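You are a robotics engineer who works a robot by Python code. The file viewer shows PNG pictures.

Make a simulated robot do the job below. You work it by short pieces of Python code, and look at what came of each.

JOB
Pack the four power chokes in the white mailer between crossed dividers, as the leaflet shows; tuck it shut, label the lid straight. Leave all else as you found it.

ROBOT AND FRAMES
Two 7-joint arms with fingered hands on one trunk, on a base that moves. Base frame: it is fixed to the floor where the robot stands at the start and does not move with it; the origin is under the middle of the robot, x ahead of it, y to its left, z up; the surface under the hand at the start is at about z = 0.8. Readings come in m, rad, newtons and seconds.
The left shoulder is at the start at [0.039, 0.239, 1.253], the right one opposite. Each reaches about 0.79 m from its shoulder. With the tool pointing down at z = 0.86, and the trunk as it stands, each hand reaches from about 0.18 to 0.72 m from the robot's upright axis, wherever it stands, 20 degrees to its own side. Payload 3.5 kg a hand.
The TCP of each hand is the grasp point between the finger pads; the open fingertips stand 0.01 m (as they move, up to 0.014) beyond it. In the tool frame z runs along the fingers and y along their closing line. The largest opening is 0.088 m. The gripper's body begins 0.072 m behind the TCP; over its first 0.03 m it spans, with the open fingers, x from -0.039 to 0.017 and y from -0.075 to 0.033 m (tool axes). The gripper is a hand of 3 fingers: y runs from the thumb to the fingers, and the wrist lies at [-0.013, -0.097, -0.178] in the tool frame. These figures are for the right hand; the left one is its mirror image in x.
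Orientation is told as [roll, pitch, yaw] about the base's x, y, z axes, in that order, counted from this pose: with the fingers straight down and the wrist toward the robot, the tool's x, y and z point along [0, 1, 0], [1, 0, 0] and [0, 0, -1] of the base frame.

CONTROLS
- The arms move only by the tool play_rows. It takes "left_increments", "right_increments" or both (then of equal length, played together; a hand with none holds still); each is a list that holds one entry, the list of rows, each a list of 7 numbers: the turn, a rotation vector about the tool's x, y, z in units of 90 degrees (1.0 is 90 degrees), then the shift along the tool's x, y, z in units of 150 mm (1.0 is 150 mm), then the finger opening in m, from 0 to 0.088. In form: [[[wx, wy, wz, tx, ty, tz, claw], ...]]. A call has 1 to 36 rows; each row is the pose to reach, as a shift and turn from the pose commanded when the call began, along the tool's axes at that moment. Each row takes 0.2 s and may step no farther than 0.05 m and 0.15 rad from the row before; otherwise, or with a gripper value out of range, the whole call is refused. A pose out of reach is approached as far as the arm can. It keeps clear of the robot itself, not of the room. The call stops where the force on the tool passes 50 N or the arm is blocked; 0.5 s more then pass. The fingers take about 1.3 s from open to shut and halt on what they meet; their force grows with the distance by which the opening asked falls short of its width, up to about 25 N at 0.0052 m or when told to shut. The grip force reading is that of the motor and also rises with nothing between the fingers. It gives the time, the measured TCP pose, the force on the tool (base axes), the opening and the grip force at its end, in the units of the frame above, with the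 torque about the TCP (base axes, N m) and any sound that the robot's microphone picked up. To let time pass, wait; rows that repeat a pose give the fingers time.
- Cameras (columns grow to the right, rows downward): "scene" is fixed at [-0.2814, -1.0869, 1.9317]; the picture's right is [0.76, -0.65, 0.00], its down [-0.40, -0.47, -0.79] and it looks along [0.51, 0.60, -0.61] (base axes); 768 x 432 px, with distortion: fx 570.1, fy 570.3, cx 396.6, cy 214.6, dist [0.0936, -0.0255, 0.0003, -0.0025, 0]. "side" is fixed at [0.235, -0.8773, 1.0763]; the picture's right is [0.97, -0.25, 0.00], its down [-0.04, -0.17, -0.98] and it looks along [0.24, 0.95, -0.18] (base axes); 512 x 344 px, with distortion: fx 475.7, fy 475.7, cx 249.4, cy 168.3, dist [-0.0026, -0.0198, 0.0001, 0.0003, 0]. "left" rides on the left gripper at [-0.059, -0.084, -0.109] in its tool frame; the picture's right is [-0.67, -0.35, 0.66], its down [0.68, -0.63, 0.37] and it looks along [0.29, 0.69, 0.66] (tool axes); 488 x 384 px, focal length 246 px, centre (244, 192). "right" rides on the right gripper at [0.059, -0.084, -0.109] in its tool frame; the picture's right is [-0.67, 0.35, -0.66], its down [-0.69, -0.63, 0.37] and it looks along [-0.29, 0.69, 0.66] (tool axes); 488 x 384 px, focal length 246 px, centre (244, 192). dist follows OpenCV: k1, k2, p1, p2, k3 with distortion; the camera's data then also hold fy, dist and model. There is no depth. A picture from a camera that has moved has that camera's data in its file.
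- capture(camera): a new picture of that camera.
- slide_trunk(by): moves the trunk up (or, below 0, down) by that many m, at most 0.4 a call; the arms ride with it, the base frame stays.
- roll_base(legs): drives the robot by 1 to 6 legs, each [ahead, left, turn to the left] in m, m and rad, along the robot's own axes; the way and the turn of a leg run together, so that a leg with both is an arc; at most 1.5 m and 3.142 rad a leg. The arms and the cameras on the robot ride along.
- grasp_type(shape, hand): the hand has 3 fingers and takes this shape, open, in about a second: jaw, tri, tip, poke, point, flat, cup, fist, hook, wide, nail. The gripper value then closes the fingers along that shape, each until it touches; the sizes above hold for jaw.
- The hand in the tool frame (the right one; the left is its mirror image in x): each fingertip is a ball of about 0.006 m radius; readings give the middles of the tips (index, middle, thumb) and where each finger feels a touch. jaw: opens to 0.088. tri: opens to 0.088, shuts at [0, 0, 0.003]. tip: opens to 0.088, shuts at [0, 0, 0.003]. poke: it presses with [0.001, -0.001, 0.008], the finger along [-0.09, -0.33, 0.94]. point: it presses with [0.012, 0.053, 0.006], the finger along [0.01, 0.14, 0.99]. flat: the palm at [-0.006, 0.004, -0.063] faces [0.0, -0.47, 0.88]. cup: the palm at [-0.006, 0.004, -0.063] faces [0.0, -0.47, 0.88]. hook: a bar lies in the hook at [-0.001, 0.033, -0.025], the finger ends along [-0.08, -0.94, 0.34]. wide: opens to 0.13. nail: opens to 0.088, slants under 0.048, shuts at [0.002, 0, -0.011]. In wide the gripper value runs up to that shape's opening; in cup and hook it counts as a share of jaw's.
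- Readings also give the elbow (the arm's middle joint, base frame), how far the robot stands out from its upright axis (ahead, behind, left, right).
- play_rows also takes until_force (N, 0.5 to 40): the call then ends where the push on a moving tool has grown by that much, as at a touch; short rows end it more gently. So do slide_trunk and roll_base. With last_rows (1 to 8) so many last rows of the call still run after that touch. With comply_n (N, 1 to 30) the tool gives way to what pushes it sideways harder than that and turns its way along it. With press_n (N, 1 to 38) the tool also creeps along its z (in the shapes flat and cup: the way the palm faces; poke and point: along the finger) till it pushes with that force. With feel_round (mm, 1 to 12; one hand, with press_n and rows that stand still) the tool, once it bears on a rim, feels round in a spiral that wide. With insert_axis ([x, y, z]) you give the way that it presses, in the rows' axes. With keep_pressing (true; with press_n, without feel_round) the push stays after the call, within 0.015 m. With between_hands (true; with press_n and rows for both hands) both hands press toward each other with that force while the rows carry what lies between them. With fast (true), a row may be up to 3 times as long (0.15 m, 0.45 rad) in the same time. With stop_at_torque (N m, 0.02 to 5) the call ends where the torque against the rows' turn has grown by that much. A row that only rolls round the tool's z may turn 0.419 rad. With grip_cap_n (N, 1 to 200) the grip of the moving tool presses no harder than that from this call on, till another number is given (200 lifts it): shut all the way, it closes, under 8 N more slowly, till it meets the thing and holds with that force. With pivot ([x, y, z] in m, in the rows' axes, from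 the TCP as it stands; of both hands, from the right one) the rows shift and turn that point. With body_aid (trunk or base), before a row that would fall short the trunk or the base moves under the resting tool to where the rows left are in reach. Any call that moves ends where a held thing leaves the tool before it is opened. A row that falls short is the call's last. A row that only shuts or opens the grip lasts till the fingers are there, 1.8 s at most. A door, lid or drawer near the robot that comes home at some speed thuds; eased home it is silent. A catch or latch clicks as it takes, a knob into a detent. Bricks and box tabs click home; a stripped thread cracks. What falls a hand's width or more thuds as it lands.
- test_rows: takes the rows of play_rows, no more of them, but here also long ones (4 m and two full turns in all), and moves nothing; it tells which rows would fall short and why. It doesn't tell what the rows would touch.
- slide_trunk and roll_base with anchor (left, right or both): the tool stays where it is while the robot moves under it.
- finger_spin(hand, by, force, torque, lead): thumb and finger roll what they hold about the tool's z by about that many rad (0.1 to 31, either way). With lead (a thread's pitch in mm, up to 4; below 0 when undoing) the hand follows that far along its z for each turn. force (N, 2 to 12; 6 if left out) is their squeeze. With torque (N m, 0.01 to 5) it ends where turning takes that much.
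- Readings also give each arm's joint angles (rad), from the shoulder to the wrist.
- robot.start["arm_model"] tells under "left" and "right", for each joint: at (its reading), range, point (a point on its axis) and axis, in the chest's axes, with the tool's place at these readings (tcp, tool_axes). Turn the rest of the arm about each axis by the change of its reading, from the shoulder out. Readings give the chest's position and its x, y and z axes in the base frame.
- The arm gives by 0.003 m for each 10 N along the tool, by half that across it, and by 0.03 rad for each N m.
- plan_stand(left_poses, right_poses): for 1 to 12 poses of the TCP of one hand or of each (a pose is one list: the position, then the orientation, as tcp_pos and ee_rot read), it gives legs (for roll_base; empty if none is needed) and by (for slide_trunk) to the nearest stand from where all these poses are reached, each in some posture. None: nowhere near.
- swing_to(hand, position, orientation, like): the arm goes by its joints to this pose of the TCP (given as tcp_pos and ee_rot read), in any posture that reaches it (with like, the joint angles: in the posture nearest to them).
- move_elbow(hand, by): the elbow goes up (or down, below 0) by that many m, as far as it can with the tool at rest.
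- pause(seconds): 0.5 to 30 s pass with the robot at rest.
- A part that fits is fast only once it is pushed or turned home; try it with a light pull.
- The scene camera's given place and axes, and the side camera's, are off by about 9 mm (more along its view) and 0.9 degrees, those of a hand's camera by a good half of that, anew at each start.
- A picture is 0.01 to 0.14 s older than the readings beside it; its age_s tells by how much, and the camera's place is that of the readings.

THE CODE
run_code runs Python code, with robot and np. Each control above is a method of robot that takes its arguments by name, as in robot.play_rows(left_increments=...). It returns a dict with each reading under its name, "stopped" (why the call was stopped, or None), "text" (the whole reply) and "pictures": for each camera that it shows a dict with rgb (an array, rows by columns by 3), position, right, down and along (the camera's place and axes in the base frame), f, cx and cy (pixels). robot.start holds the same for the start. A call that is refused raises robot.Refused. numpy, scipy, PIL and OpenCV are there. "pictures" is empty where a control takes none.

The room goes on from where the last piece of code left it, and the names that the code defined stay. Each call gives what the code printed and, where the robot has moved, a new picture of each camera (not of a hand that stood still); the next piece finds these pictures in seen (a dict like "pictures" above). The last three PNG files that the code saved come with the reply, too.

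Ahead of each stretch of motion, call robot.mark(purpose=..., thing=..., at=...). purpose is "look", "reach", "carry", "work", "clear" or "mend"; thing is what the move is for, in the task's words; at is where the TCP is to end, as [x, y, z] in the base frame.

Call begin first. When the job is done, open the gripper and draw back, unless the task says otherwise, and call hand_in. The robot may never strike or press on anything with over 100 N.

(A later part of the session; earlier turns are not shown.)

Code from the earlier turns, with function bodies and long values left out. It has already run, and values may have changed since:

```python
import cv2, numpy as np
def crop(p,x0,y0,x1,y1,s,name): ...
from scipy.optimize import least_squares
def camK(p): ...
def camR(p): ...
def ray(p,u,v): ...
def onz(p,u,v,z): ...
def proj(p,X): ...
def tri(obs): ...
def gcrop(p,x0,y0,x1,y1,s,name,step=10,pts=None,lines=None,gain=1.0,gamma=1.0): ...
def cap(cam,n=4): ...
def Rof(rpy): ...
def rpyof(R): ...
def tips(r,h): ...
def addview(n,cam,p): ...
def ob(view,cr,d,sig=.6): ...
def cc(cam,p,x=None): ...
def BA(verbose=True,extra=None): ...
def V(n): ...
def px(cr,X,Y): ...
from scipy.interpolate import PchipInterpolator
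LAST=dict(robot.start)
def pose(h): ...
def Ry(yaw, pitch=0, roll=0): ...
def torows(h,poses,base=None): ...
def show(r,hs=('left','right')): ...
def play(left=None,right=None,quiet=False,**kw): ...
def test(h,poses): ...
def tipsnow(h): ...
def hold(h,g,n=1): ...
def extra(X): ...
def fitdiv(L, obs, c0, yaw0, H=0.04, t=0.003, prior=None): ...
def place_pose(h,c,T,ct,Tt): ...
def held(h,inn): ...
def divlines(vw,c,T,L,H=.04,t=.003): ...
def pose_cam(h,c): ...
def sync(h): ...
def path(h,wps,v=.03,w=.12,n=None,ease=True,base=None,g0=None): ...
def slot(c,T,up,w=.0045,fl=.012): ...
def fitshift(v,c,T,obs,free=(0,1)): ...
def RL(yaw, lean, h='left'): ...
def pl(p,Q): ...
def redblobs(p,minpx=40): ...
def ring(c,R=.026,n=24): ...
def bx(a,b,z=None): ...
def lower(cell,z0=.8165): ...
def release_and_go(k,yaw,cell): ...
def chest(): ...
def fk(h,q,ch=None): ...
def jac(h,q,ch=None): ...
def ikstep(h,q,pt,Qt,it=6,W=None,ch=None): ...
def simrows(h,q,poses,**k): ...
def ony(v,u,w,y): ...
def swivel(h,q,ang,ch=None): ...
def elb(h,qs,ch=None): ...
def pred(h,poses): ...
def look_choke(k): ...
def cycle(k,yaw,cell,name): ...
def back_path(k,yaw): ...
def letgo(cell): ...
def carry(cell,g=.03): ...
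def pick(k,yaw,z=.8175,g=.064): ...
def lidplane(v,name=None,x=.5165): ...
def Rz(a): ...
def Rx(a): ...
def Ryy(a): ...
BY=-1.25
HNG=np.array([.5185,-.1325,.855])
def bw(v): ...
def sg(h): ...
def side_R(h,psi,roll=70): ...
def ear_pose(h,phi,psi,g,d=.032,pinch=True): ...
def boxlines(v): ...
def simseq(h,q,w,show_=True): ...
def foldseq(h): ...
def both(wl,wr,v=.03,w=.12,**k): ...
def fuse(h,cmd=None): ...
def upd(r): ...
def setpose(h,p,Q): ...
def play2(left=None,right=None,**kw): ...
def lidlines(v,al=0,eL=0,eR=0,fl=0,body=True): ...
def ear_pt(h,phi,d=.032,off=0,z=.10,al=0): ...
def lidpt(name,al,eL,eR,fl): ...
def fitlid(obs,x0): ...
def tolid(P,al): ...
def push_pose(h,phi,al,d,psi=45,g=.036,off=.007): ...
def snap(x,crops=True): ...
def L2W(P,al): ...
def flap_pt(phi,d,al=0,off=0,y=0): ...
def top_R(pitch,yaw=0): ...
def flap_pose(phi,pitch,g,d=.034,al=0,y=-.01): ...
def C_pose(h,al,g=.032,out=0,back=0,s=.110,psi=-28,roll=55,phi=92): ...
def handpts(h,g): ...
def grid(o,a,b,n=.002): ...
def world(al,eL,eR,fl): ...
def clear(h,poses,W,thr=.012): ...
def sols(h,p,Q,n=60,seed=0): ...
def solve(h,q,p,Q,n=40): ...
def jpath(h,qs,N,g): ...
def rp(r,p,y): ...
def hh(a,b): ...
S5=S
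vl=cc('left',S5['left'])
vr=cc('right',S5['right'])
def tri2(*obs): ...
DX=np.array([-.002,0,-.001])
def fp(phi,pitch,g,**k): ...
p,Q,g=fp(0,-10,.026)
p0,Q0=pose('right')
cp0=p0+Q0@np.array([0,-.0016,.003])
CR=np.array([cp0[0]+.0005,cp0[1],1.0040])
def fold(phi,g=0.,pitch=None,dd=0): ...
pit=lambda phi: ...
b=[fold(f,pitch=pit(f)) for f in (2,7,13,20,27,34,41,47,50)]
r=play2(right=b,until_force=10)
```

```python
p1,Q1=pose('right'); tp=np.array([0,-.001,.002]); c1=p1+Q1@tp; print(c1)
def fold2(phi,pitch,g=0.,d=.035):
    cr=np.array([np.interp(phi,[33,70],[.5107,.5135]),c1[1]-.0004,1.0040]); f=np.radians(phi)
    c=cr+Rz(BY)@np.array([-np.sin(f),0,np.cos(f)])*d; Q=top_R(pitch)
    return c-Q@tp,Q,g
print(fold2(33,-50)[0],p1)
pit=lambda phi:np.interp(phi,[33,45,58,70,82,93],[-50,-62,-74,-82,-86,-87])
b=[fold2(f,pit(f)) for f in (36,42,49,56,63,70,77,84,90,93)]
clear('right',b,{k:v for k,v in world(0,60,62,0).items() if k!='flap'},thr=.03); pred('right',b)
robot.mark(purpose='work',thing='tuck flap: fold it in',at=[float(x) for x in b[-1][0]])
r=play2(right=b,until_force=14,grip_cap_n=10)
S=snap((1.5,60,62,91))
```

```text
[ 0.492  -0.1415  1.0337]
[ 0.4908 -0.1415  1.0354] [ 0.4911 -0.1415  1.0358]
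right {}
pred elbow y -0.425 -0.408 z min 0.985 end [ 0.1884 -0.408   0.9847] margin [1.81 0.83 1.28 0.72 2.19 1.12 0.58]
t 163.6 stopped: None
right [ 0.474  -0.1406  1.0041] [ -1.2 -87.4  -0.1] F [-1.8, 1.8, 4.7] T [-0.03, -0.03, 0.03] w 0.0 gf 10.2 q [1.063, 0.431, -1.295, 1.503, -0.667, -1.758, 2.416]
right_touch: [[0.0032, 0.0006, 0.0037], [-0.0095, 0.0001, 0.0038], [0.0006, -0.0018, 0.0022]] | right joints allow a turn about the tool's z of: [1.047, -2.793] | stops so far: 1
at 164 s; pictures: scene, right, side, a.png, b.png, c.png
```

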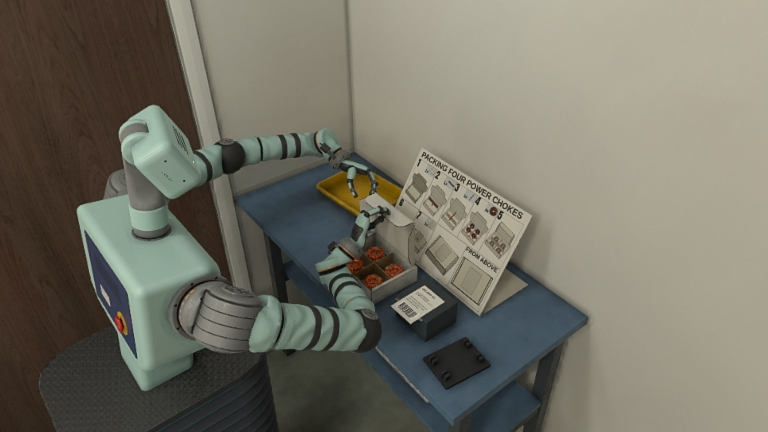

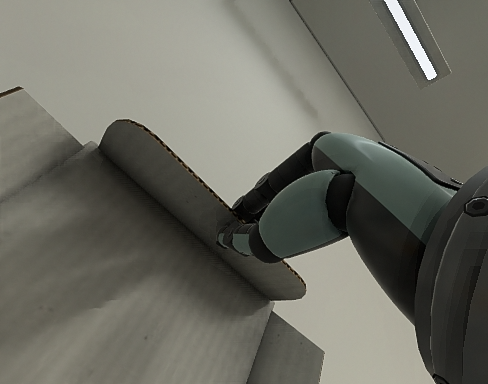

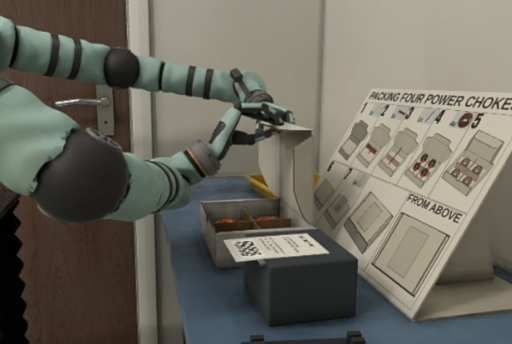

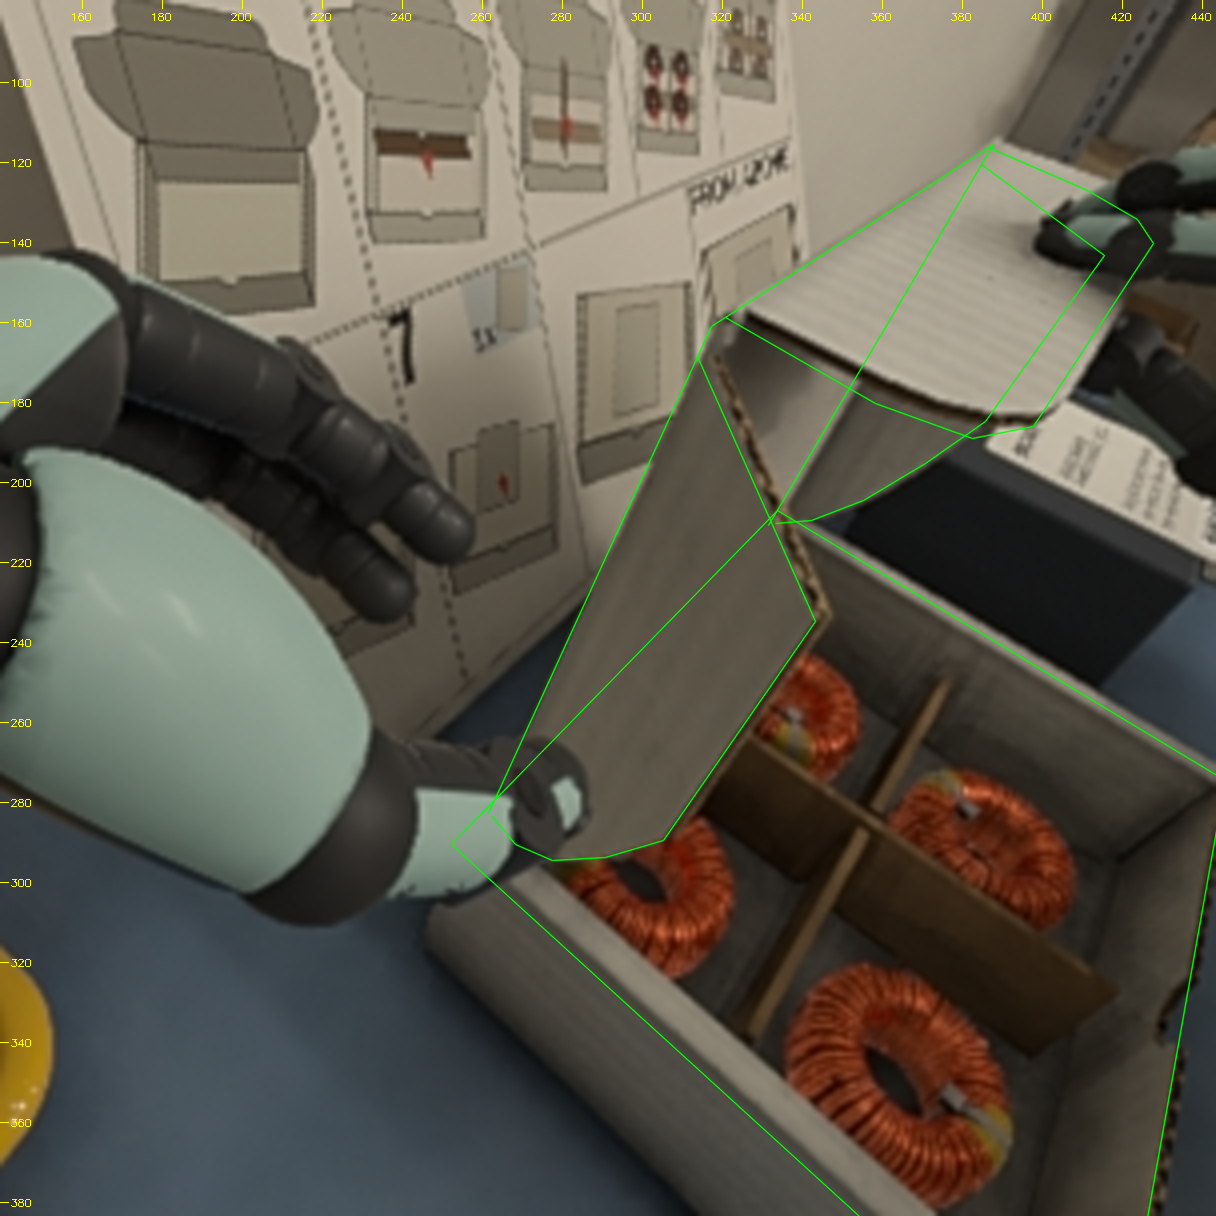

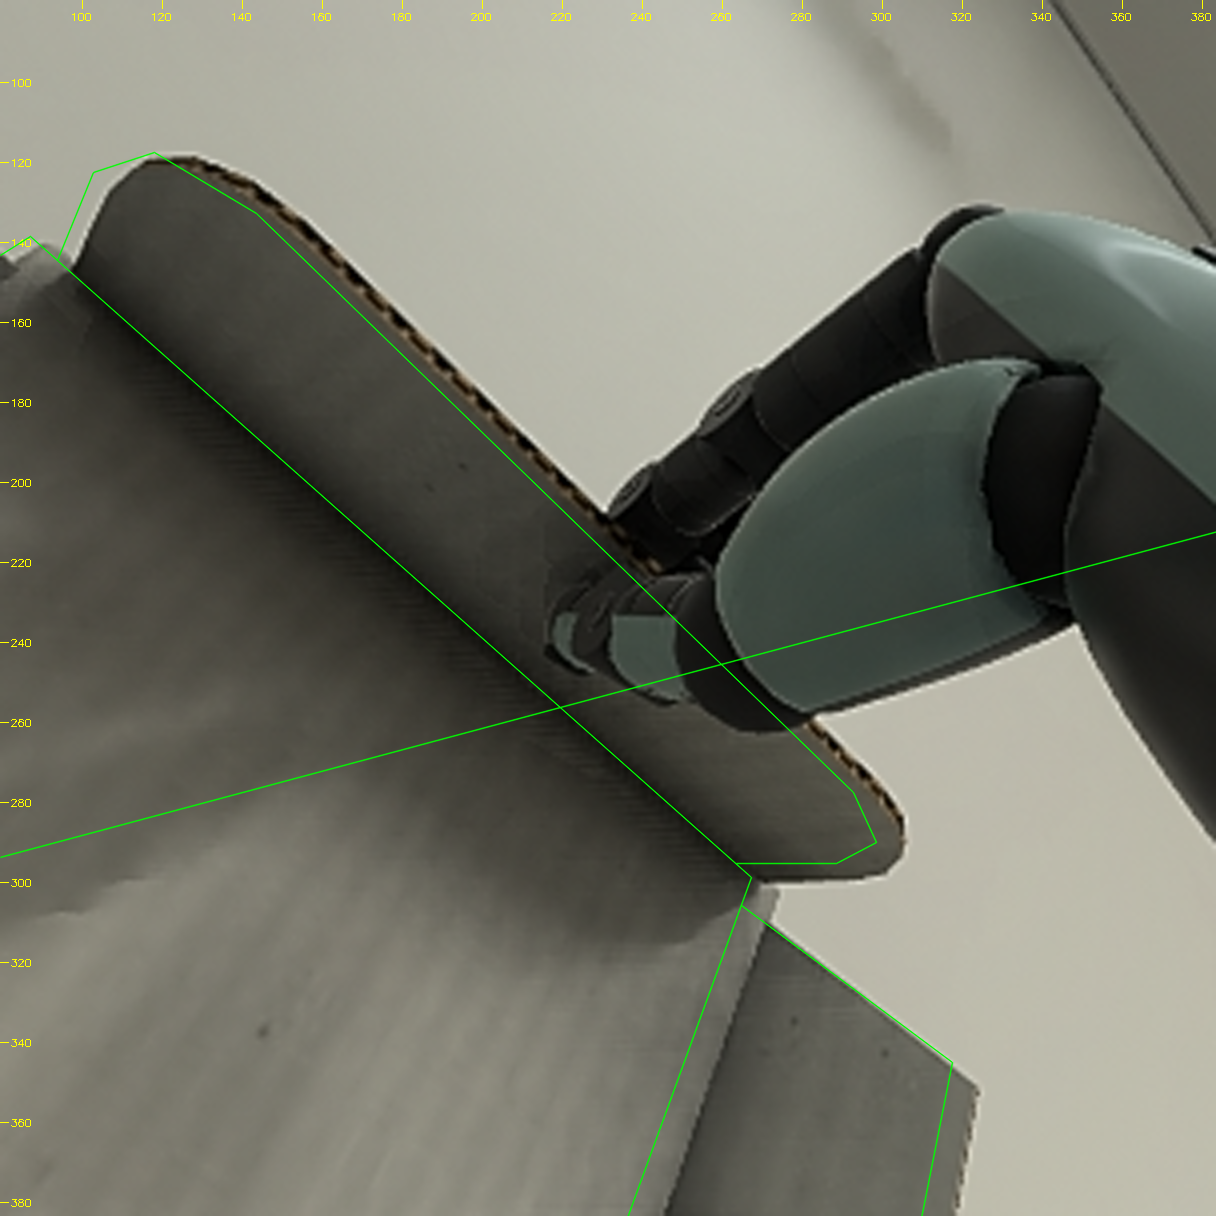

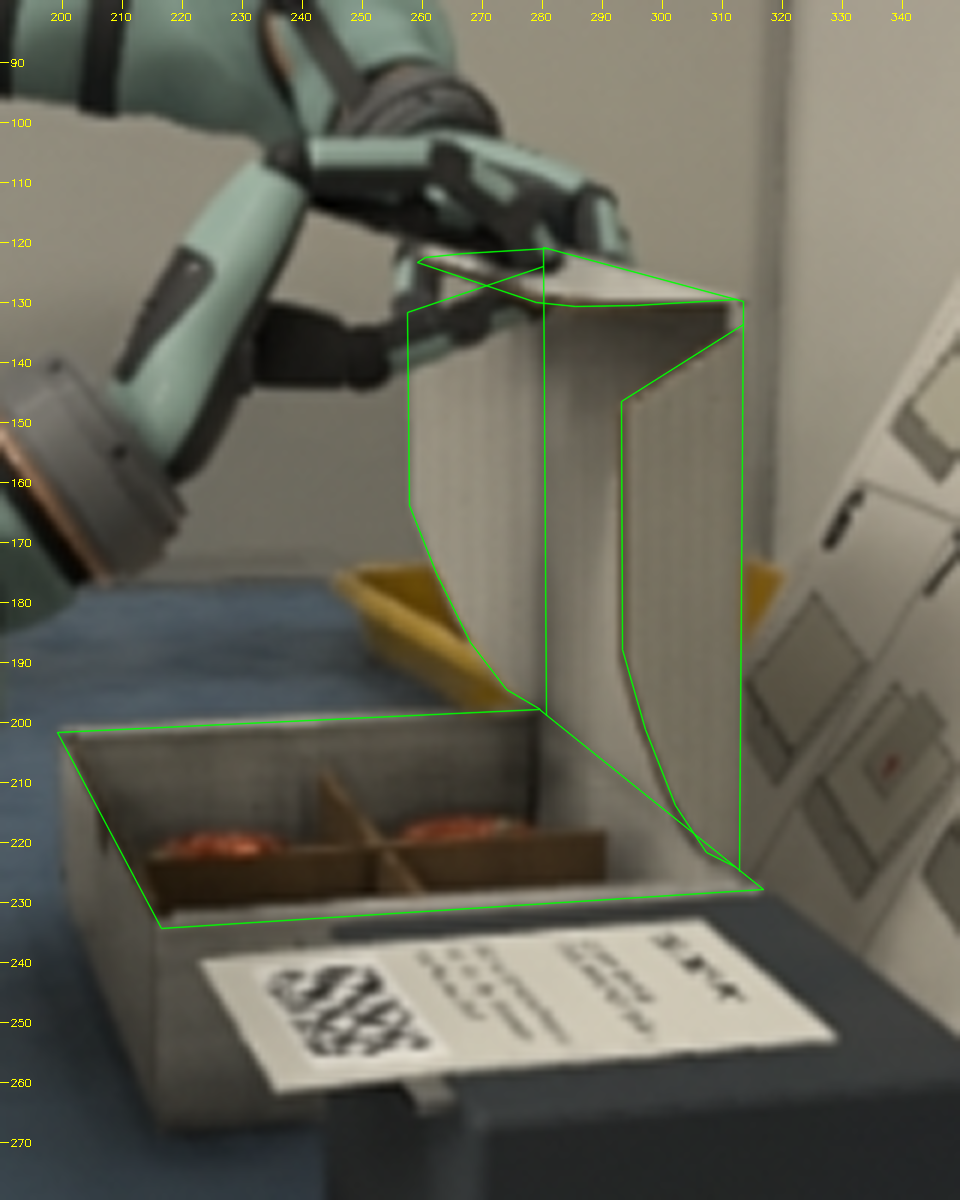

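```python
p1,Q1=pose('right'); c1=p1+Q1@tp; print(c1)
def fold3(phi,pitch,g=0.,d=.037):
    cr=np.array([.5135,c1[1]-.0008,1.0030]); f=np.radians(phi)
    c=cr+Rz(BY)@np.array([-np.sin(f),0,np.cos(f)])*d; Q=top_R(pitch)
    return c-Q@tp,Q,g
bf=[fold3(95,-88),fold3(101,-89),fold3(105,-89.5)]; print([x[0] for x in bf])
h='right'; q0=np.array(LAST['right_joint angles']); e=fk(h,q0)[0]-p1; print('fk err',e)
wd=[fold3(96,-88,.024),(np.array([.445,-.145,1.015]),top_R(-84),.032,.02)]
q1=solve(h,q0,wd[-1][0],wd[-1][1]); print(q1.round(2))
p,Q,g=C_pose(h,0,out=.06,back=.004); q2=solve(h,[1.22,0.6,-0.6,0.7,-1.55,1.47,2.55],p,Q); print(q2.round(2),p)
W=world(0,60,62,45)
for via in (None,[1.0,.75,-.9,1.55,-.9,-.7,2.4],[.95,.8,-.8,1.6,-1.,-.5,2.4]):
    P,qq=jpath(h,[q1]+([via] if via else [])+[q2],24,.032); o=simrows(h,q1,P,it=3)
    for i in range(1,24,2): print('  ',P[i][0].round(3),np.degrees(rpyof(P[i][1])).round(0),o[i].round(2),elb(h,o[i:i+1])[0].round(3))
    clear(h,P,W,thr=.02)
```

```text
[ 0.4772 -0.1415  1.0028]
[array([ 0.4747, -0.1415,  1.0008]), array([ 0.4752, -0.1415,  0.997 ]), array([ 0.4758, -0.1415,  0.9944])]
fk err [-0.0029  0.0017  0.0034]
[ 1.03  0.48 -1.28  1.69 -0.6  -1.79  2.3 ]
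[ 1.17  0.68 -0.57  0.76 -1.54  1.46  2.56] [ 0.5092 -0.2786  0.9661]
   [ 0.46  -0.14   1.014] [  5. -83.  -2.] [ 1.06  0.5  -1.29  1.65 -0.59 -1.71  2.35] [ 0.188 -0.429  0.993]
   [ 0.495 -0.131  1.011] [  9. -79.   1.] [ 1.15  0.54 -1.33  1.57 -0.59 -1.51  2.45] [ 0.202 -0.433  1.019]
   [ 0.525 -0.125  1.007] [ 11. -75.   8.] [ 1.24  0.59 -1.38  1.49 -0.61 -1.28  2.55] [ 0.213 -0.438  1.045]
   [ 0.549 -0.125  1.   ] [ 13. -69.  13.] [ 1.31  0.63 -1.45  1.4  -0.66 -1.05  2.67] [ 0.22  -0.442  1.07 ]
   [ 0.566 -0.131  0.99 ] [ 15. -62.  18.] [ 1.38  0.66 -1.51  1.32 -0.77 -0.81  2.82] [ 0.225 -0.447  1.091]
   [ 0.577 -0.143  0.978] [ 19. -54.  21.] [ 1.43  0.7  -1.55  1.23 -0.98 -0.56  3.06] [ 0.226 -0.452  1.107]
   [ 0.58  -0.162  0.967] [ 24. -45.  23.] [ 1.47  0.73 -1.6   1.14 -1.44 -0.37  3.56] [ 0.226 -0.457  1.12 ]
   [ 0.575 -0.185  0.957] [ 29. -35.  23.] [ 1.61  0.73 -1.88  1.06 -1.85 -0.45  4.34] [ 0.232 -0.449  1.155]
   [ 0.563 -0.212  0.951] [ 36. -25.  24.] [ 1.71  0.71 -2.15  0.97 -2.01 -0.67  4.91] [ 0.235 -0.439  1.177]
   [ 0.543 -0.24   0.952] [ 43. -15.  25.] [ 1.74  0.71 -2.29  0.88 -2.09 -0.91  5.36] [ 0.235 -0.439  1.183]
   [ 0.52  -0.268  0.96 ] [51. -4. 26.] [ 1.74  0.73 -2.35  0.79 -2.12 -1.17  5.73] [ 0.233 -0.446  1.181]
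   [ 0.509 -0.279  0.966] [55.  0. 27.] [ 1.73  0.74 -2.35  0.76 -2.12 -1.29  5.87] [ 0.231 -0.45   1.179]
right {('middle', 'flap'): (-0.0054, 2), ('index', 'flap'): (-0.0068, 3), ('thumb', 'lid'): (-0.0143, 11), ('middle', 'lid'): (0.0173, 4), ('index', 'lid'): (0.0175, 4), ('palm', 'flap'): (-0.0165, 11), ('thumb', 'flap'): (-0.0144, 11), ('palm', 'lid'): (-0.0125, 11), ('wrist', 'flap'): (-0.0016, 11), ('palm', 'earright'): (-0.0093, 11), ('wrist', 'earright'): (-0.0259, 11), ('wrist', 'lid'): (0.0029, 11), ('thumb', 'earright'): (0.0015, 13), ('camera', 'earright'): (0.0095, 13)}
   [ 0.463 -0.156  1.02 ] [ 11. -83.  -9.] [ 1.05  0.54 -1.27  1.68 -0.59 -1.71  2.35] [ 0.186 -0.439  0.995]
   [ 0.503 -0.186  1.036] [ 21. -81. -14.] [ 1.12  0.67 -1.27  1.66 -0.57 -1.52  2.46] [ 0.193 -0.47   1.029]
   [ 0.534 -0.212  1.051] [ 22. -78.  -8.] [ 1.2   0.79 -1.3   1.62 -0.6  -1.3   2.58] [ 0.195 -0.495  1.064]
   [ 0.553 -0.22   1.057] [ 21. -74.   0.] [ 1.27  0.87 -1.35  1.57 -0.67 -1.08  2.7 ] [ 0.196 -0.509  1.092]
   [ 0.56 -0.21  1.05] [ 23. -67.   8.] [ 1.34  0.9  -1.41  1.51 -0.79 -0.85  2.85] [ 0.199 -0.511  1.11 ]
   [ 0.564 -0.207  1.039] [ 24. -60.  14.] [ 1.39  0.92 -1.45  1.44 -1.01 -0.61  3.08] [ 0.2   -0.512  1.125]
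   [ 0.566 -0.213  1.026] [ 27. -51.  19.] [ 1.43  0.93 -1.49  1.35 -1.42 -0.41  3.52] [ 0.201 -0.512  1.136]
   [ 0.564 -0.226  1.01 ] [ 32. -42.  21.] [ 1.58  0.93 -1.74  1.24 -1.85 -0.46  4.24] [ 0.209 -0.501  1.168]
   [ 0.556 -0.242  0.993] [ 37. -30.  23.] [ 1.71  0.88 -2.03  1.11 -2.04 -0.65  4.82] [ 0.217 -0.482  1.193]
   [ 0.54  -0.259  0.978] [ 44. -18.  24.] [ 1.75  0.82 -2.2   0.97 -2.14 -0.89  5.3 ] [ 0.224 -0.466  1.196]
   [ 0.519 -0.274  0.968] [51. -5. 26.] [ 1.73  0.77 -2.29  0.82 -2.17 -1.15  5.72] [ 0.229 -0.456  1.185]
   [ 0.509 -0.279  0.966] [55.  0. 27.] [ 1.71  0.75 -2.3   0.76 -2.17 -1.27  5.88] [ 0.23  -0.453  1.177]
right {('middle', 'flap'): (0.0041, 2), ('index', 'flap'): (0.0036, 2), ('thumb', 'flap'): (-0.0083, 4), ('thumb', 'lid'): (0.0088, 4)}
   [ 0.462 -0.159  1.021] [ 12. -83. -11.] [ 1.05  0.54 -1.26  1.69 -0.59 -1.72  2.35] [ 0.185 -0.441  0.995]
   [ 0.499 -0.192  1.039] [ 25. -81. -18.] [ 1.11  0.68 -1.26  1.68 -0.58 -1.54  2.47] [ 0.19  -0.475  1.028]
   [ 0.525 -0.22   1.058] [ 25. -79. -12.] [ 1.18  0.82 -1.29  1.66 -0.61 -1.33  2.58] [ 0.19  -0.504  1.064]
   [ 0.54  -0.233  1.071] [ 20. -76.   1.] [ 1.26  0.92 -1.34  1.64 -0.69 -1.11  2.7 ] [ 0.188 -0.523  1.096]
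   [ 0.543 -0.224  1.068] [ 18. -71.  12.] [ 1.33  0.98 -1.4   1.61 -0.82 -0.89  2.85] [ 0.187 -0.53   1.118]
   [ 0.542 -0.214  1.055] [ 19. -63.  20.] [ 1.38  1.   -1.45  1.55 -1.03 -0.66  3.05] [ 0.189 -0.531  1.133]
   [ 0.544 -0.218  1.036] [ 22. -54.  24.] [ 1.43  1.01 -1.5   1.46 -1.39 -0.46  3.44] [ 0.19  -0.53   1.146]
   [ 0.546 -0.232  1.015] [ 27. -44.  26.] [ 1.58  1.   -1.73  1.34 -1.83 -0.46  4.12] [ 0.198 -0.518  1.175]
   [ 0.544 -0.251  0.994] [ 33. -32.  26.] [ 1.72  0.94 -2.03  1.19 -2.04 -0.63  4.73] [ 0.21  -0.495  1.2  ]
   [ 0.534 -0.268  0.977] [ 41. -19.  25.] [ 1.77  0.85 -2.22  1.02 -2.14 -0.87  5.24] [ 0.22  -0.474  1.203]
   [ 0.518 -0.278  0.968] [51. -6. 26.] [ 1.74  0.78 -2.3   0.84 -2.17 -1.15  5.7 ] [ 0.228 -0.458  1.187]
   [ 0.509 -0.279  0.966] [55.  0. 27.] [ 1.71  0.75 -2.31  0.76 -2.17 -1.28  5.88] [ 0.23  -0.453  1.177]
right {('middle', 'flap'): (0.0044, 2), ('index', 'flap'): (0.0044, 2), ('thumb', 'flap'): (-0.0092, 4), ('thumb', 'lid'): (0.0109, 14), ('thumb', 'earright'): (0.0132, 14)}
at 164 s; pictures: none, as the robot has not moved
```

```python
def natural(h,qs,M=60):
    # joint path through qs with the null-space part of each step removed; the rest of the way is re-aimed at the same end pose
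    qs=np.array(qs,float); s=np.r_[0,np.cumsum(np.linalg.norm(np.diff(qs,axis=0),axis=1))]; pe,Qe=fk(h,qs[-1])[:2]
    for it in range(8):
        f=PchipInterpolator(s/s[-1],qs); ref=f(np.linspace(0,1,M+1)); q=qs[0].copy(); out=[q]
        for i in range(M):
            d=ref[i+1]-q; n=np.linalg.svd(jac(h,q)[0])[2][-1]; q=q+d-n*(n@d); out.append(q)
        out=np.array(out); qe=solve(h,out[-1],pe,Qe); err=np.abs(qe-qs[-1]).max()
        for k in range(1,len(qs)-1): qs[k]=out[int(round(M*s[k]/s[-1]))]
        qs[-1]=qe
        if err<.01: break
    return qs,err
wd=[fold3(96,-88,.024),(np.array([.44,-.15,1.015]),top_R(-84),.032,.02)]
q1=solve(h,q0,wd[-1][0],wd[-1][1])
for via in ([1.0,.85,-1.25,1.7,-.6,-.6,2.3],[.95,.95,-1.2,1.75,-.6,-.4,2.2],[.9,.85,-1.2,1.8,-.6,-.6,2.2]):
    qs,err=natural(h,[q1,via,solve(h,[1.55,.72,-1.7,.76,-.35,1.25,2.3],p,Q)]); print(qs.round(2),err)
    P,qq=jpath(h,qs,24,.032); o=simrows(h,q1,P,it=3)
    for i in range(1,24,2): print('  ',P[i][0].round(3),np.degrees(rpyof(P[i][1])).round(0),o[i].round(2),elb(h,o[i:i+1])[0].round(3))
    clear(h,P,W,thr=.02)
```

```text
[[ 1.02  0.5  -1.28  1.72 -0.6  -1.8   2.3 ]
 [ 1.25  0.86 -1.59  1.7  -0.56 -0.8   2.62]
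 [ 1.42  0.84 -1.43  0.77 -0.62  1.21  2.4 ]] 0.0023306046349893528
   [ 0.448 -0.146  1.001] [ -5. -81.   9.] [ 1.04  0.55 -1.32  1.72 -0.6  -1.69  2.35] [ 0.183 -0.445  0.994]
   [ 0.464 -0.151  0.961] [ -2. -72.  19.] [ 1.1   0.68 -1.42  1.72 -0.59 -1.42  2.45] [ 0.187 -0.475  1.022]
   [ 0.471 -0.167  0.921] [  5. -60.  20.] [ 1.16  0.79 -1.51  1.71 -0.58 -1.14  2.54] [ 0.187 -0.499  1.049]
   [ 0.466 -0.17   0.893] [ 13. -49.  20.] [ 1.23  0.85 -1.58  1.7  -0.57 -0.88  2.6 ] [ 0.19  -0.51   1.072]
   [ 0.451 -0.15   0.879] [ 21. -39.  23.] [ 1.3   0.86 -1.62  1.68 -0.57 -0.63  2.65] [ 0.197 -0.505  1.088]
   [ 0.443 -0.143  0.869] [ 26. -29.  26.] [ 1.34  0.85 -1.64  1.62 -0.61 -0.36  2.71] [ 0.202 -0.501  1.1  ]
   [ 0.444 -0.149  0.865] [ 31. -20.  27.] [ 1.35  0.85 -1.6   1.53 -0.69 -0.06  2.73] [ 0.204 -0.5    1.103]
   [ 0.455 -0.167  0.87 ] [ 35. -13.  28.] [ 1.34  0.85 -1.52  1.39 -0.72  0.25  2.7 ] [ 0.204 -0.5    1.103]
   [ 0.472 -0.193  0.886] [40. -6. 28.] [ 1.36  0.85 -1.47  1.23 -0.7   0.54  2.62] [ 0.206 -0.497  1.107]
   [ 0.49  -0.225  0.913] [45. -2. 28.] [ 1.38  0.84 -1.44  1.05 -0.68  0.82  2.54] [ 0.209 -0.493  1.114]
   [ 0.505 -0.262  0.949] [52. -0. 27.] [ 1.41  0.84 -1.41  0.85 -0.65  1.1   2.45] [ 0.212 -0.49   1.12 ]
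   [ 0.509 -0.279  0.966] [55.  0. 27.] [ 1.41  0.83 -1.4   0.77 -0.64  1.22  2.41] [ 0.213 -0.488  1.122]
right {('wrist', 'disp'): (0.0172, 7), ('palm', 'earright'): (-0.0156, 16), ('middle', 'lid'): (-0.009, 17), ('palm', 'lid'): (-0.0038, 17), ('middle', 'earright'): (-0.0062, 19), ('wrist', 'earright'): (0.0185, 16), ('thumb', 'earright'): (-0.0069, 17), ('index', 'lid'): (-0.0097, 18), ('index', 'earright'): (-0.0084, 18)}
[[ 1.02  0.5  -1.28  1.72 -0.6  -1.8   2.3 ]
 [ 1.29  0.95 -1.67  1.75 -0.64 -0.7   2.67]
 [ 1.42  0.84 -1.42  0.77 -0.62  1.21  2.4 ]] 0.006815474508871544
   [ 0.446 -0.146  1.003] [ -8. -82.  13.] [ 1.05  0.56 -1.33  1.73 -0.61 -1.69  2.35] [ 0.183 -0.448  0.995]
   [ 0.458 -0.154  0.966] [ -9. -73.  27.] [ 1.11  0.71 -1.45  1.74 -0.63 -1.41  2.47] [ 0.187 -0.482  1.028]
   [ 0.463 -0.177  0.926] [ -1. -62.  27.] [ 1.18  0.84 -1.55  1.75 -0.65 -1.14  2.56] [ 0.184 -0.511  1.06 ]
   [ 0.458 -0.193  0.893] [  8. -49.  26.] [ 1.24  0.93 -1.63  1.75 -0.64 -0.87  2.63] [ 0.182 -0.527  1.085]
   [ 0.438 -0.182  0.872] [ 16. -38.  27.] [ 1.31  0.94 -1.68  1.75 -0.64 -0.62  2.68] [ 0.187 -0.526  1.102]
   [ 0.424 -0.175  0.857] [ 23. -27.  29.] [ 1.36  0.94 -1.71  1.7  -0.68 -0.35  2.73] [ 0.192 -0.522  1.113]
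   [ 0.424 -0.183  0.849] [ 27. -18.  29.] [ 1.36  0.94 -1.67  1.61 -0.74 -0.06  2.77] [ 0.193 -0.521  1.116]
   [ 0.436 -0.202  0.851] [32. -9. 29.] [ 1.35  0.93 -1.59  1.47 -0.77  0.25  2.73] [ 0.194 -0.519  1.113]
   [ 0.457 -0.225  0.867] [37. -3. 28.] [ 1.36  0.92 -1.53  1.29 -0.75  0.54  2.66] [ 0.198 -0.514  1.115]
   [ 0.481 -0.249  0.899] [43.  1. 27.] [ 1.38  0.89 -1.48  1.09 -0.71  0.82  2.57] [ 0.204 -0.505  1.119]
   [ 0.502 -0.27   0.944] [51.  1. 27.] [ 1.41  0.85 -1.43  0.86 -0.66  1.1   2.46] [ 0.21  -0.494  1.122]
   [ 0.509 -0.279  0.966] [55.  0. 27.] [ 1.41  0.83 -1.4   0.77 -0.64  1.22  2.4 ] [ 0.213 -0.488  1.122]
right {('wrist', 'disp'): (0.0149, 7), ('thumb', 'walls'): (-0.007, 16), ('palm', 'earright'): (-0.0118, 16), ('middle', 'earright'): (-0.0094, 17), ('index', 'earright'): (-0.0086, 18), ('middle', 'walls'): (0.0013, 17), ('middle', 'lid'): (0.0026, 17), ('index', 'walls'): (0.0137, 17), ('index', 'lid'): (0.011, 18)}
[[ 1.02  0.5  -1.28  1.72 -0.6  -1.8   2.3 ]
 [ 1.24  0.85 -1.63  1.8  -0.56 -0.78  2.61]
 [ 1.43  0.84 -1.44  0.77 -0.6   1.21  2.39]] 0.007781582579694857
   [ 0.441 -0.139  1.001] [ -1. -81.   7.] [ 1.04  0.55 -1.33  1.74 -0.6  -1.69  2.35] [ 0.183 -0.445  0.993]
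   [ 0.44  -0.132  0.957] [  2. -71.  18.] [ 1.1   0.68 -1.44  1.78 -0.59 -1.41  2.45] [ 0.186 -0.475  1.019]
   [ 0.435 -0.142  0.91 ] [  9. -58.  22.] [ 1.15  0.79 -1.54  1.8  -0.58 -1.13  2.54] [ 0.186 -0.499  1.046]
   [ 0.42  -0.143  0.877] [ 17. -45.  23.] [ 1.22  0.85 -1.62  1.8  -0.56 -0.87  2.6 ] [ 0.188 -0.51   1.068]
   [ 0.398 -0.124  0.864] [ 24. -35.  27.] [ 1.29  0.85 -1.66  1.79 -0.57 -0.61  2.65] [ 0.196 -0.505  1.084]
   [ 0.387 -0.118  0.854] [ 29. -26.  30.] [ 1.33  0.85 -1.67  1.73 -0.61 -0.34  2.7 ] [ 0.202 -0.501  1.096]
   [ 0.391 -0.126  0.85 ] [ 33. -17.  33.] [ 1.34  0.85 -1.63  1.63 -0.68 -0.04  2.72] [ 0.203 -0.5    1.1  ]
   [ 0.409 -0.146  0.855] [37. -9. 33.] [ 1.34  0.85 -1.56  1.49 -0.7   0.26  2.69] [ 0.203 -0.5    1.1  ]
   [ 0.437 -0.175  0.873] [41. -4. 32.] [ 1.35  0.85 -1.51  1.31 -0.69  0.55  2.62] [ 0.206 -0.497  1.105]
   [ 0.469 -0.213  0.904] [46. -0. 30.] [ 1.38  0.84 -1.47  1.1  -0.66  0.83  2.54] [ 0.209 -0.493  1.113]
   [ 0.499 -0.258  0.946] [52.  1. 28.] [ 1.41  0.84 -1.44  0.87 -0.63  1.1   2.44] [ 0.212 -0.49   1.121]
   [ 0.509 -0.279  0.966] [55.  0. 27.] [ 1.42  0.84 -1.42  0.77 -0.62  1.21  2.4 ] [ 0.213 -0.488  1.124]
right {('thumb', 'walls'): (-0.0062, 11), ('palm', 'earright'): (-0.0158, 18), ('palm', 'lid'): (0.0021, 18), ('middle', 'lid'): (-0.009, 19), ('middle', 'earright'): (-0.0105, 18), ('thumb', 'earright'): (0.0004, 18), ('index', 'lid'): (-0.0025, 19), ('index', 'earright'): (-0.0086, 19)}
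at 164 s; pictures: none, as the robot has not moved
```

```python
def viaq(h,pos,q6,q3=-1.5,q5=-.65,q7=2.6):
    mk=lambda x:np.array([x[0],x[1],q3,x[2],q5,q6,q7])
    s=least_squares(lambda x:fk(h,mk(x))[0]-pos,[1.4,.9,1.5]); return mk(s.x)
for v1,v2 in (((.45,-.25,1.03),(.50,-.30,1.02)),((.46,-.27,1.02),(.51,-.305,1.0))):
    A=viaq(h,np.array(v1),-1.1,q3=-1.45,q7=2.5); B=viaq(h,np.array(v2),0,q3=-1.7); print(A.round(2),B.round(2))
    for rep in range(3):
        qs,err=natural(h,[q1,A,B,solve(h,[1.55,.72,-1.7,.76,-.35,1.25,2.3],p,Q)],M=40)
        A=viaq(h,np.array(v1),-1.1,*qs[1][[2,4,6]]); B=viaq(h,np.array(v2),0,*qs[2][[2,4,6]])
    print(qs.round(2),err)
    P,qq=jpath(h,qs,24,.032); o=simrows(h,q1,P,it=3)
    for i in range(1,24,2): print('  ',P[i][0].round(3),np.degrees(rpyof(P[i][1])).round(0),o[i].round(2),elb(h,o[i:i+1])[0].round(3))
    clear(h,P,W,thr=.02)
```

```text
[ 1.21  1.17 -1.45  2.02 -0.65 -1.1   2.5 ] [ 1.65  1.28 -1.7   1.67 -0.65  0.    2.6 ]
[[ 1.02  0.5  -1.28  1.72 -0.6  -1.8   2.3 ]
 [ 1.23  1.17 -1.47  2.02 -0.65 -1.09  2.51]
 [ 1.64  1.28 -1.69  1.66 -0.52  0.03  2.47]
 [ 1.49  0.84 -1.63  0.77 -0.4   1.2   2.32]] 0.0004656972076018673
   [ 0.444 -0.171  1.024] [ -9. -84.  12.] [ 1.04  0.63 -1.3   1.79 -0.62 -1.72  2.34] [ 0.18  -0.466  1.002]
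   [ 0.449 -0.218  1.037] [-23. -80.  35.] [ 1.1   0.91 -1.36  1.93 -0.64 -1.5   2.43] [ 0.168 -0.532  1.055]
   [ 0.451 -0.249  1.038] [-17. -72.  37.] [ 1.17  1.11 -1.42  2.01 -0.65 -1.25  2.49] [ 0.149 -0.571  1.104]
   [ 0.451 -0.246  1.023] [ -9. -63.  36.] [ 1.27  1.19 -1.49  2.01 -0.64 -0.98  2.51] [ 0.145 -0.58   1.135]
   [ 0.467 -0.251  1.014] [ -3. -51.  36.] [ 1.41  1.24 -1.56  1.94 -0.61 -0.65  2.49] [ 0.147 -0.579  1.166]
   [ 0.488 -0.272  1.018] [  4. -41.  33.] [ 1.55  1.27 -1.63  1.81 -0.55 -0.32  2.46] [ 0.147 -0.576  1.196]
   [ 0.5  -0.3   1.02] [ 12. -31.  28.] [ 1.64  1.28 -1.69  1.67 -0.51 -0.    2.46] [ 0.147 -0.573  1.214]
   [ 0.502 -0.318  1.01 ] [ 22. -22.  25.] [ 1.63  1.25 -1.68  1.52 -0.5   0.29  2.46] [ 0.152 -0.569  1.211]
   [ 0.505 -0.319  1.003] [ 31. -14.  24.] [ 1.62  1.18 -1.67  1.33 -0.48  0.57  2.44] [ 0.167 -0.554  1.202]
   [ 0.51  -0.307  0.994] [40. -7. 25.] [ 1.59  1.06 -1.66  1.11 -0.45  0.84  2.39] [ 0.189 -0.53   1.184]
   [ 0.511 -0.287  0.977] [50. -2. 26.] [ 1.53  0.91 -1.64  0.87 -0.42  1.1   2.34] [ 0.21  -0.499  1.155]
   [ 0.509 -0.279  0.966] [55.  0. 27.] [ 1.49  0.84 -1.63  0.77 -0.4   1.2   2.32] [ 0.217 -0.484  1.139]
right {('index', 'flap'): (0.0191, 9)}
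[ 1.2   1.18 -1.45  1.99 -0.65 -1.1   2.5 ] [ 1.61  1.24 -1.7   1.61 -0.65  0.    2.6 ]
[[ 1.02  0.5  -1.28  1.72 -0.6  -1.8   2.3 ]
 [ 1.2   1.18 -1.46  1.99 -0.65 -1.11  2.51]
 [ 1.6   1.24 -1.68  1.61 -0.54 -0.    2.48]
 [ 1.49  0.84 -1.61  0.77 -0.42  1.2   2.33]] 0.0016761568598823717
   [ 0.446 -0.176  1.021] [-12. -84.  15.] [ 1.03  0.63 -1.3   1.79 -0.61 -1.72  2.34] [ 0.179 -0.467  1.001]
   [ 0.457 -0.235  1.031] [-28. -80.  38.] [ 1.09  0.92 -1.36  1.91 -0.64 -1.5   2.43] [ 0.164 -0.537  1.056]
   [ 0.461 -0.272  1.03 ] [-20. -72.  37.] [ 1.16  1.13 -1.42  1.98 -0.65 -1.26  2.49] [ 0.144 -0.576  1.104]
   [ 0.461 -0.263  1.012] [-10. -62.  34.] [ 1.25  1.2  -1.49  1.98 -0.64 -0.99  2.51] [ 0.142 -0.582  1.13 ]
   [ 0.476 -0.26   1.001] [ -3. -51.  35.] [ 1.38  1.22 -1.56  1.9  -0.62 -0.67  2.49] [ 0.148 -0.578  1.158]
   [ 0.497 -0.277  1.002] [  3. -41.  32.] [ 1.52  1.23 -1.63  1.77 -0.56 -0.34  2.47] [ 0.153 -0.572  1.186]
   [ 0.51  -0.302  1.001] [ 12. -31.  28.] [ 1.6   1.24 -1.68  1.63 -0.53 -0.03  2.47] [ 0.154 -0.568  1.203]
   [ 0.511 -0.321  0.989] [ 21. -21.  24.] [ 1.6   1.22 -1.68  1.48 -0.52  0.27  2.47] [ 0.159 -0.563  1.201]
   [ 0.511 -0.321  0.982] [ 30. -13.  23.] [ 1.59  1.14 -1.67  1.3  -0.5   0.55  2.44] [ 0.173 -0.549  1.192]
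   [ 0.512 -0.307  0.977] [39. -6. 24.] [ 1.56  1.03 -1.65  1.09 -0.47  0.83  2.4 ] [ 0.193 -0.527  1.176]
   [ 0.511 -0.287  0.97 ] [50. -1. 26.] [ 1.52  0.9  -1.63  0.87 -0.44  1.09  2.35] [ 0.211 -0.498  1.151]
   [ 0.509 -0.279  0.966] [55.  0. 27.] [ 1.49  0.84 -1.62  0.77 -0.42  1.2   2.33] [ 0.217 -0.484  1.138]
right {('middle', 'flap'): (0.0197, 2)}
at 164 s; pictures: none, as the robot has not moved
```

```python
robot.mark(purpose='work',thing='tuck flap: fold it in',at=[float(x) for x in bf[-1][0]])
r=play2(right=bf,until_force=12)
Sx=cap('left',2); gcrop(Sx,300,90,460,230,7,'b.png',lines=lidlines(cc('left',Sx),1.5,60,62,102))
robot.mark(purpose='clear',thing='tuck flap',at=[float(x) for x in wd[-1][0]])
pa,Qa,_=fold3(100,-88.5)
b=[(pa,Qa,.026),(pa+[-.001,0,.003],Qa,.026)]+path('right',[(wd[-1][0],wd[-1][1],.032)],v=.012,base=(pa+[-.001,0,.003],Qa),g0=.026)
b=[(x[0],x[1],.032) for x in b]
r=play2(right=b)
S={c:cap(c) for c in ['left','side']}
gcrop(S['left'],300,60,460,240,6,'a.png',lines=lidlines(cc('left',S['left']),1,60,62,45))
gcrop(S['side'],190,80,350,280,6,'c.png',lines=lidlines(cc('side',S['side']),1,60,62,45))
```

```text
t 164.7 stopped: None
right [ 0.4754 -0.1406  0.9942] [-18.3 -89.7  17.2] F [-0.7, 1.3, 6.5] T [-0.03, -0.03, 0.0] w 0.0 gf 9.7 q [1.051, 0.407, -1.306, 1.436, -0.723, -1.772, 2.475]
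right_touch: [[0.0034, 0.0012, 0.0051], [-0.0091, 0.0013, 0.0039], [-0.0004, -0.0037, 0.0012]] | right joints allow a turn about the tool's z of: [0.873, -2.793] | stops so far: 1
t 166.2 stopped: None
right [ 0.441  -0.1495  1.0134] [  0.3 -83.9  -1.7] F [0.7, -0.2, -0.1] T [-0.01, 0.0, -0.02] w 0.0333 gf 0.1 q [1.016, 0.496, -1.278, 1.726, -0.597, -1.806, 2.29]
right joints allow a turn about the tool's z of: [1.222, -2.967] | stops so far: 1
at 166 s; pictures: scene, right, side, b.png, a.png, c.png
```

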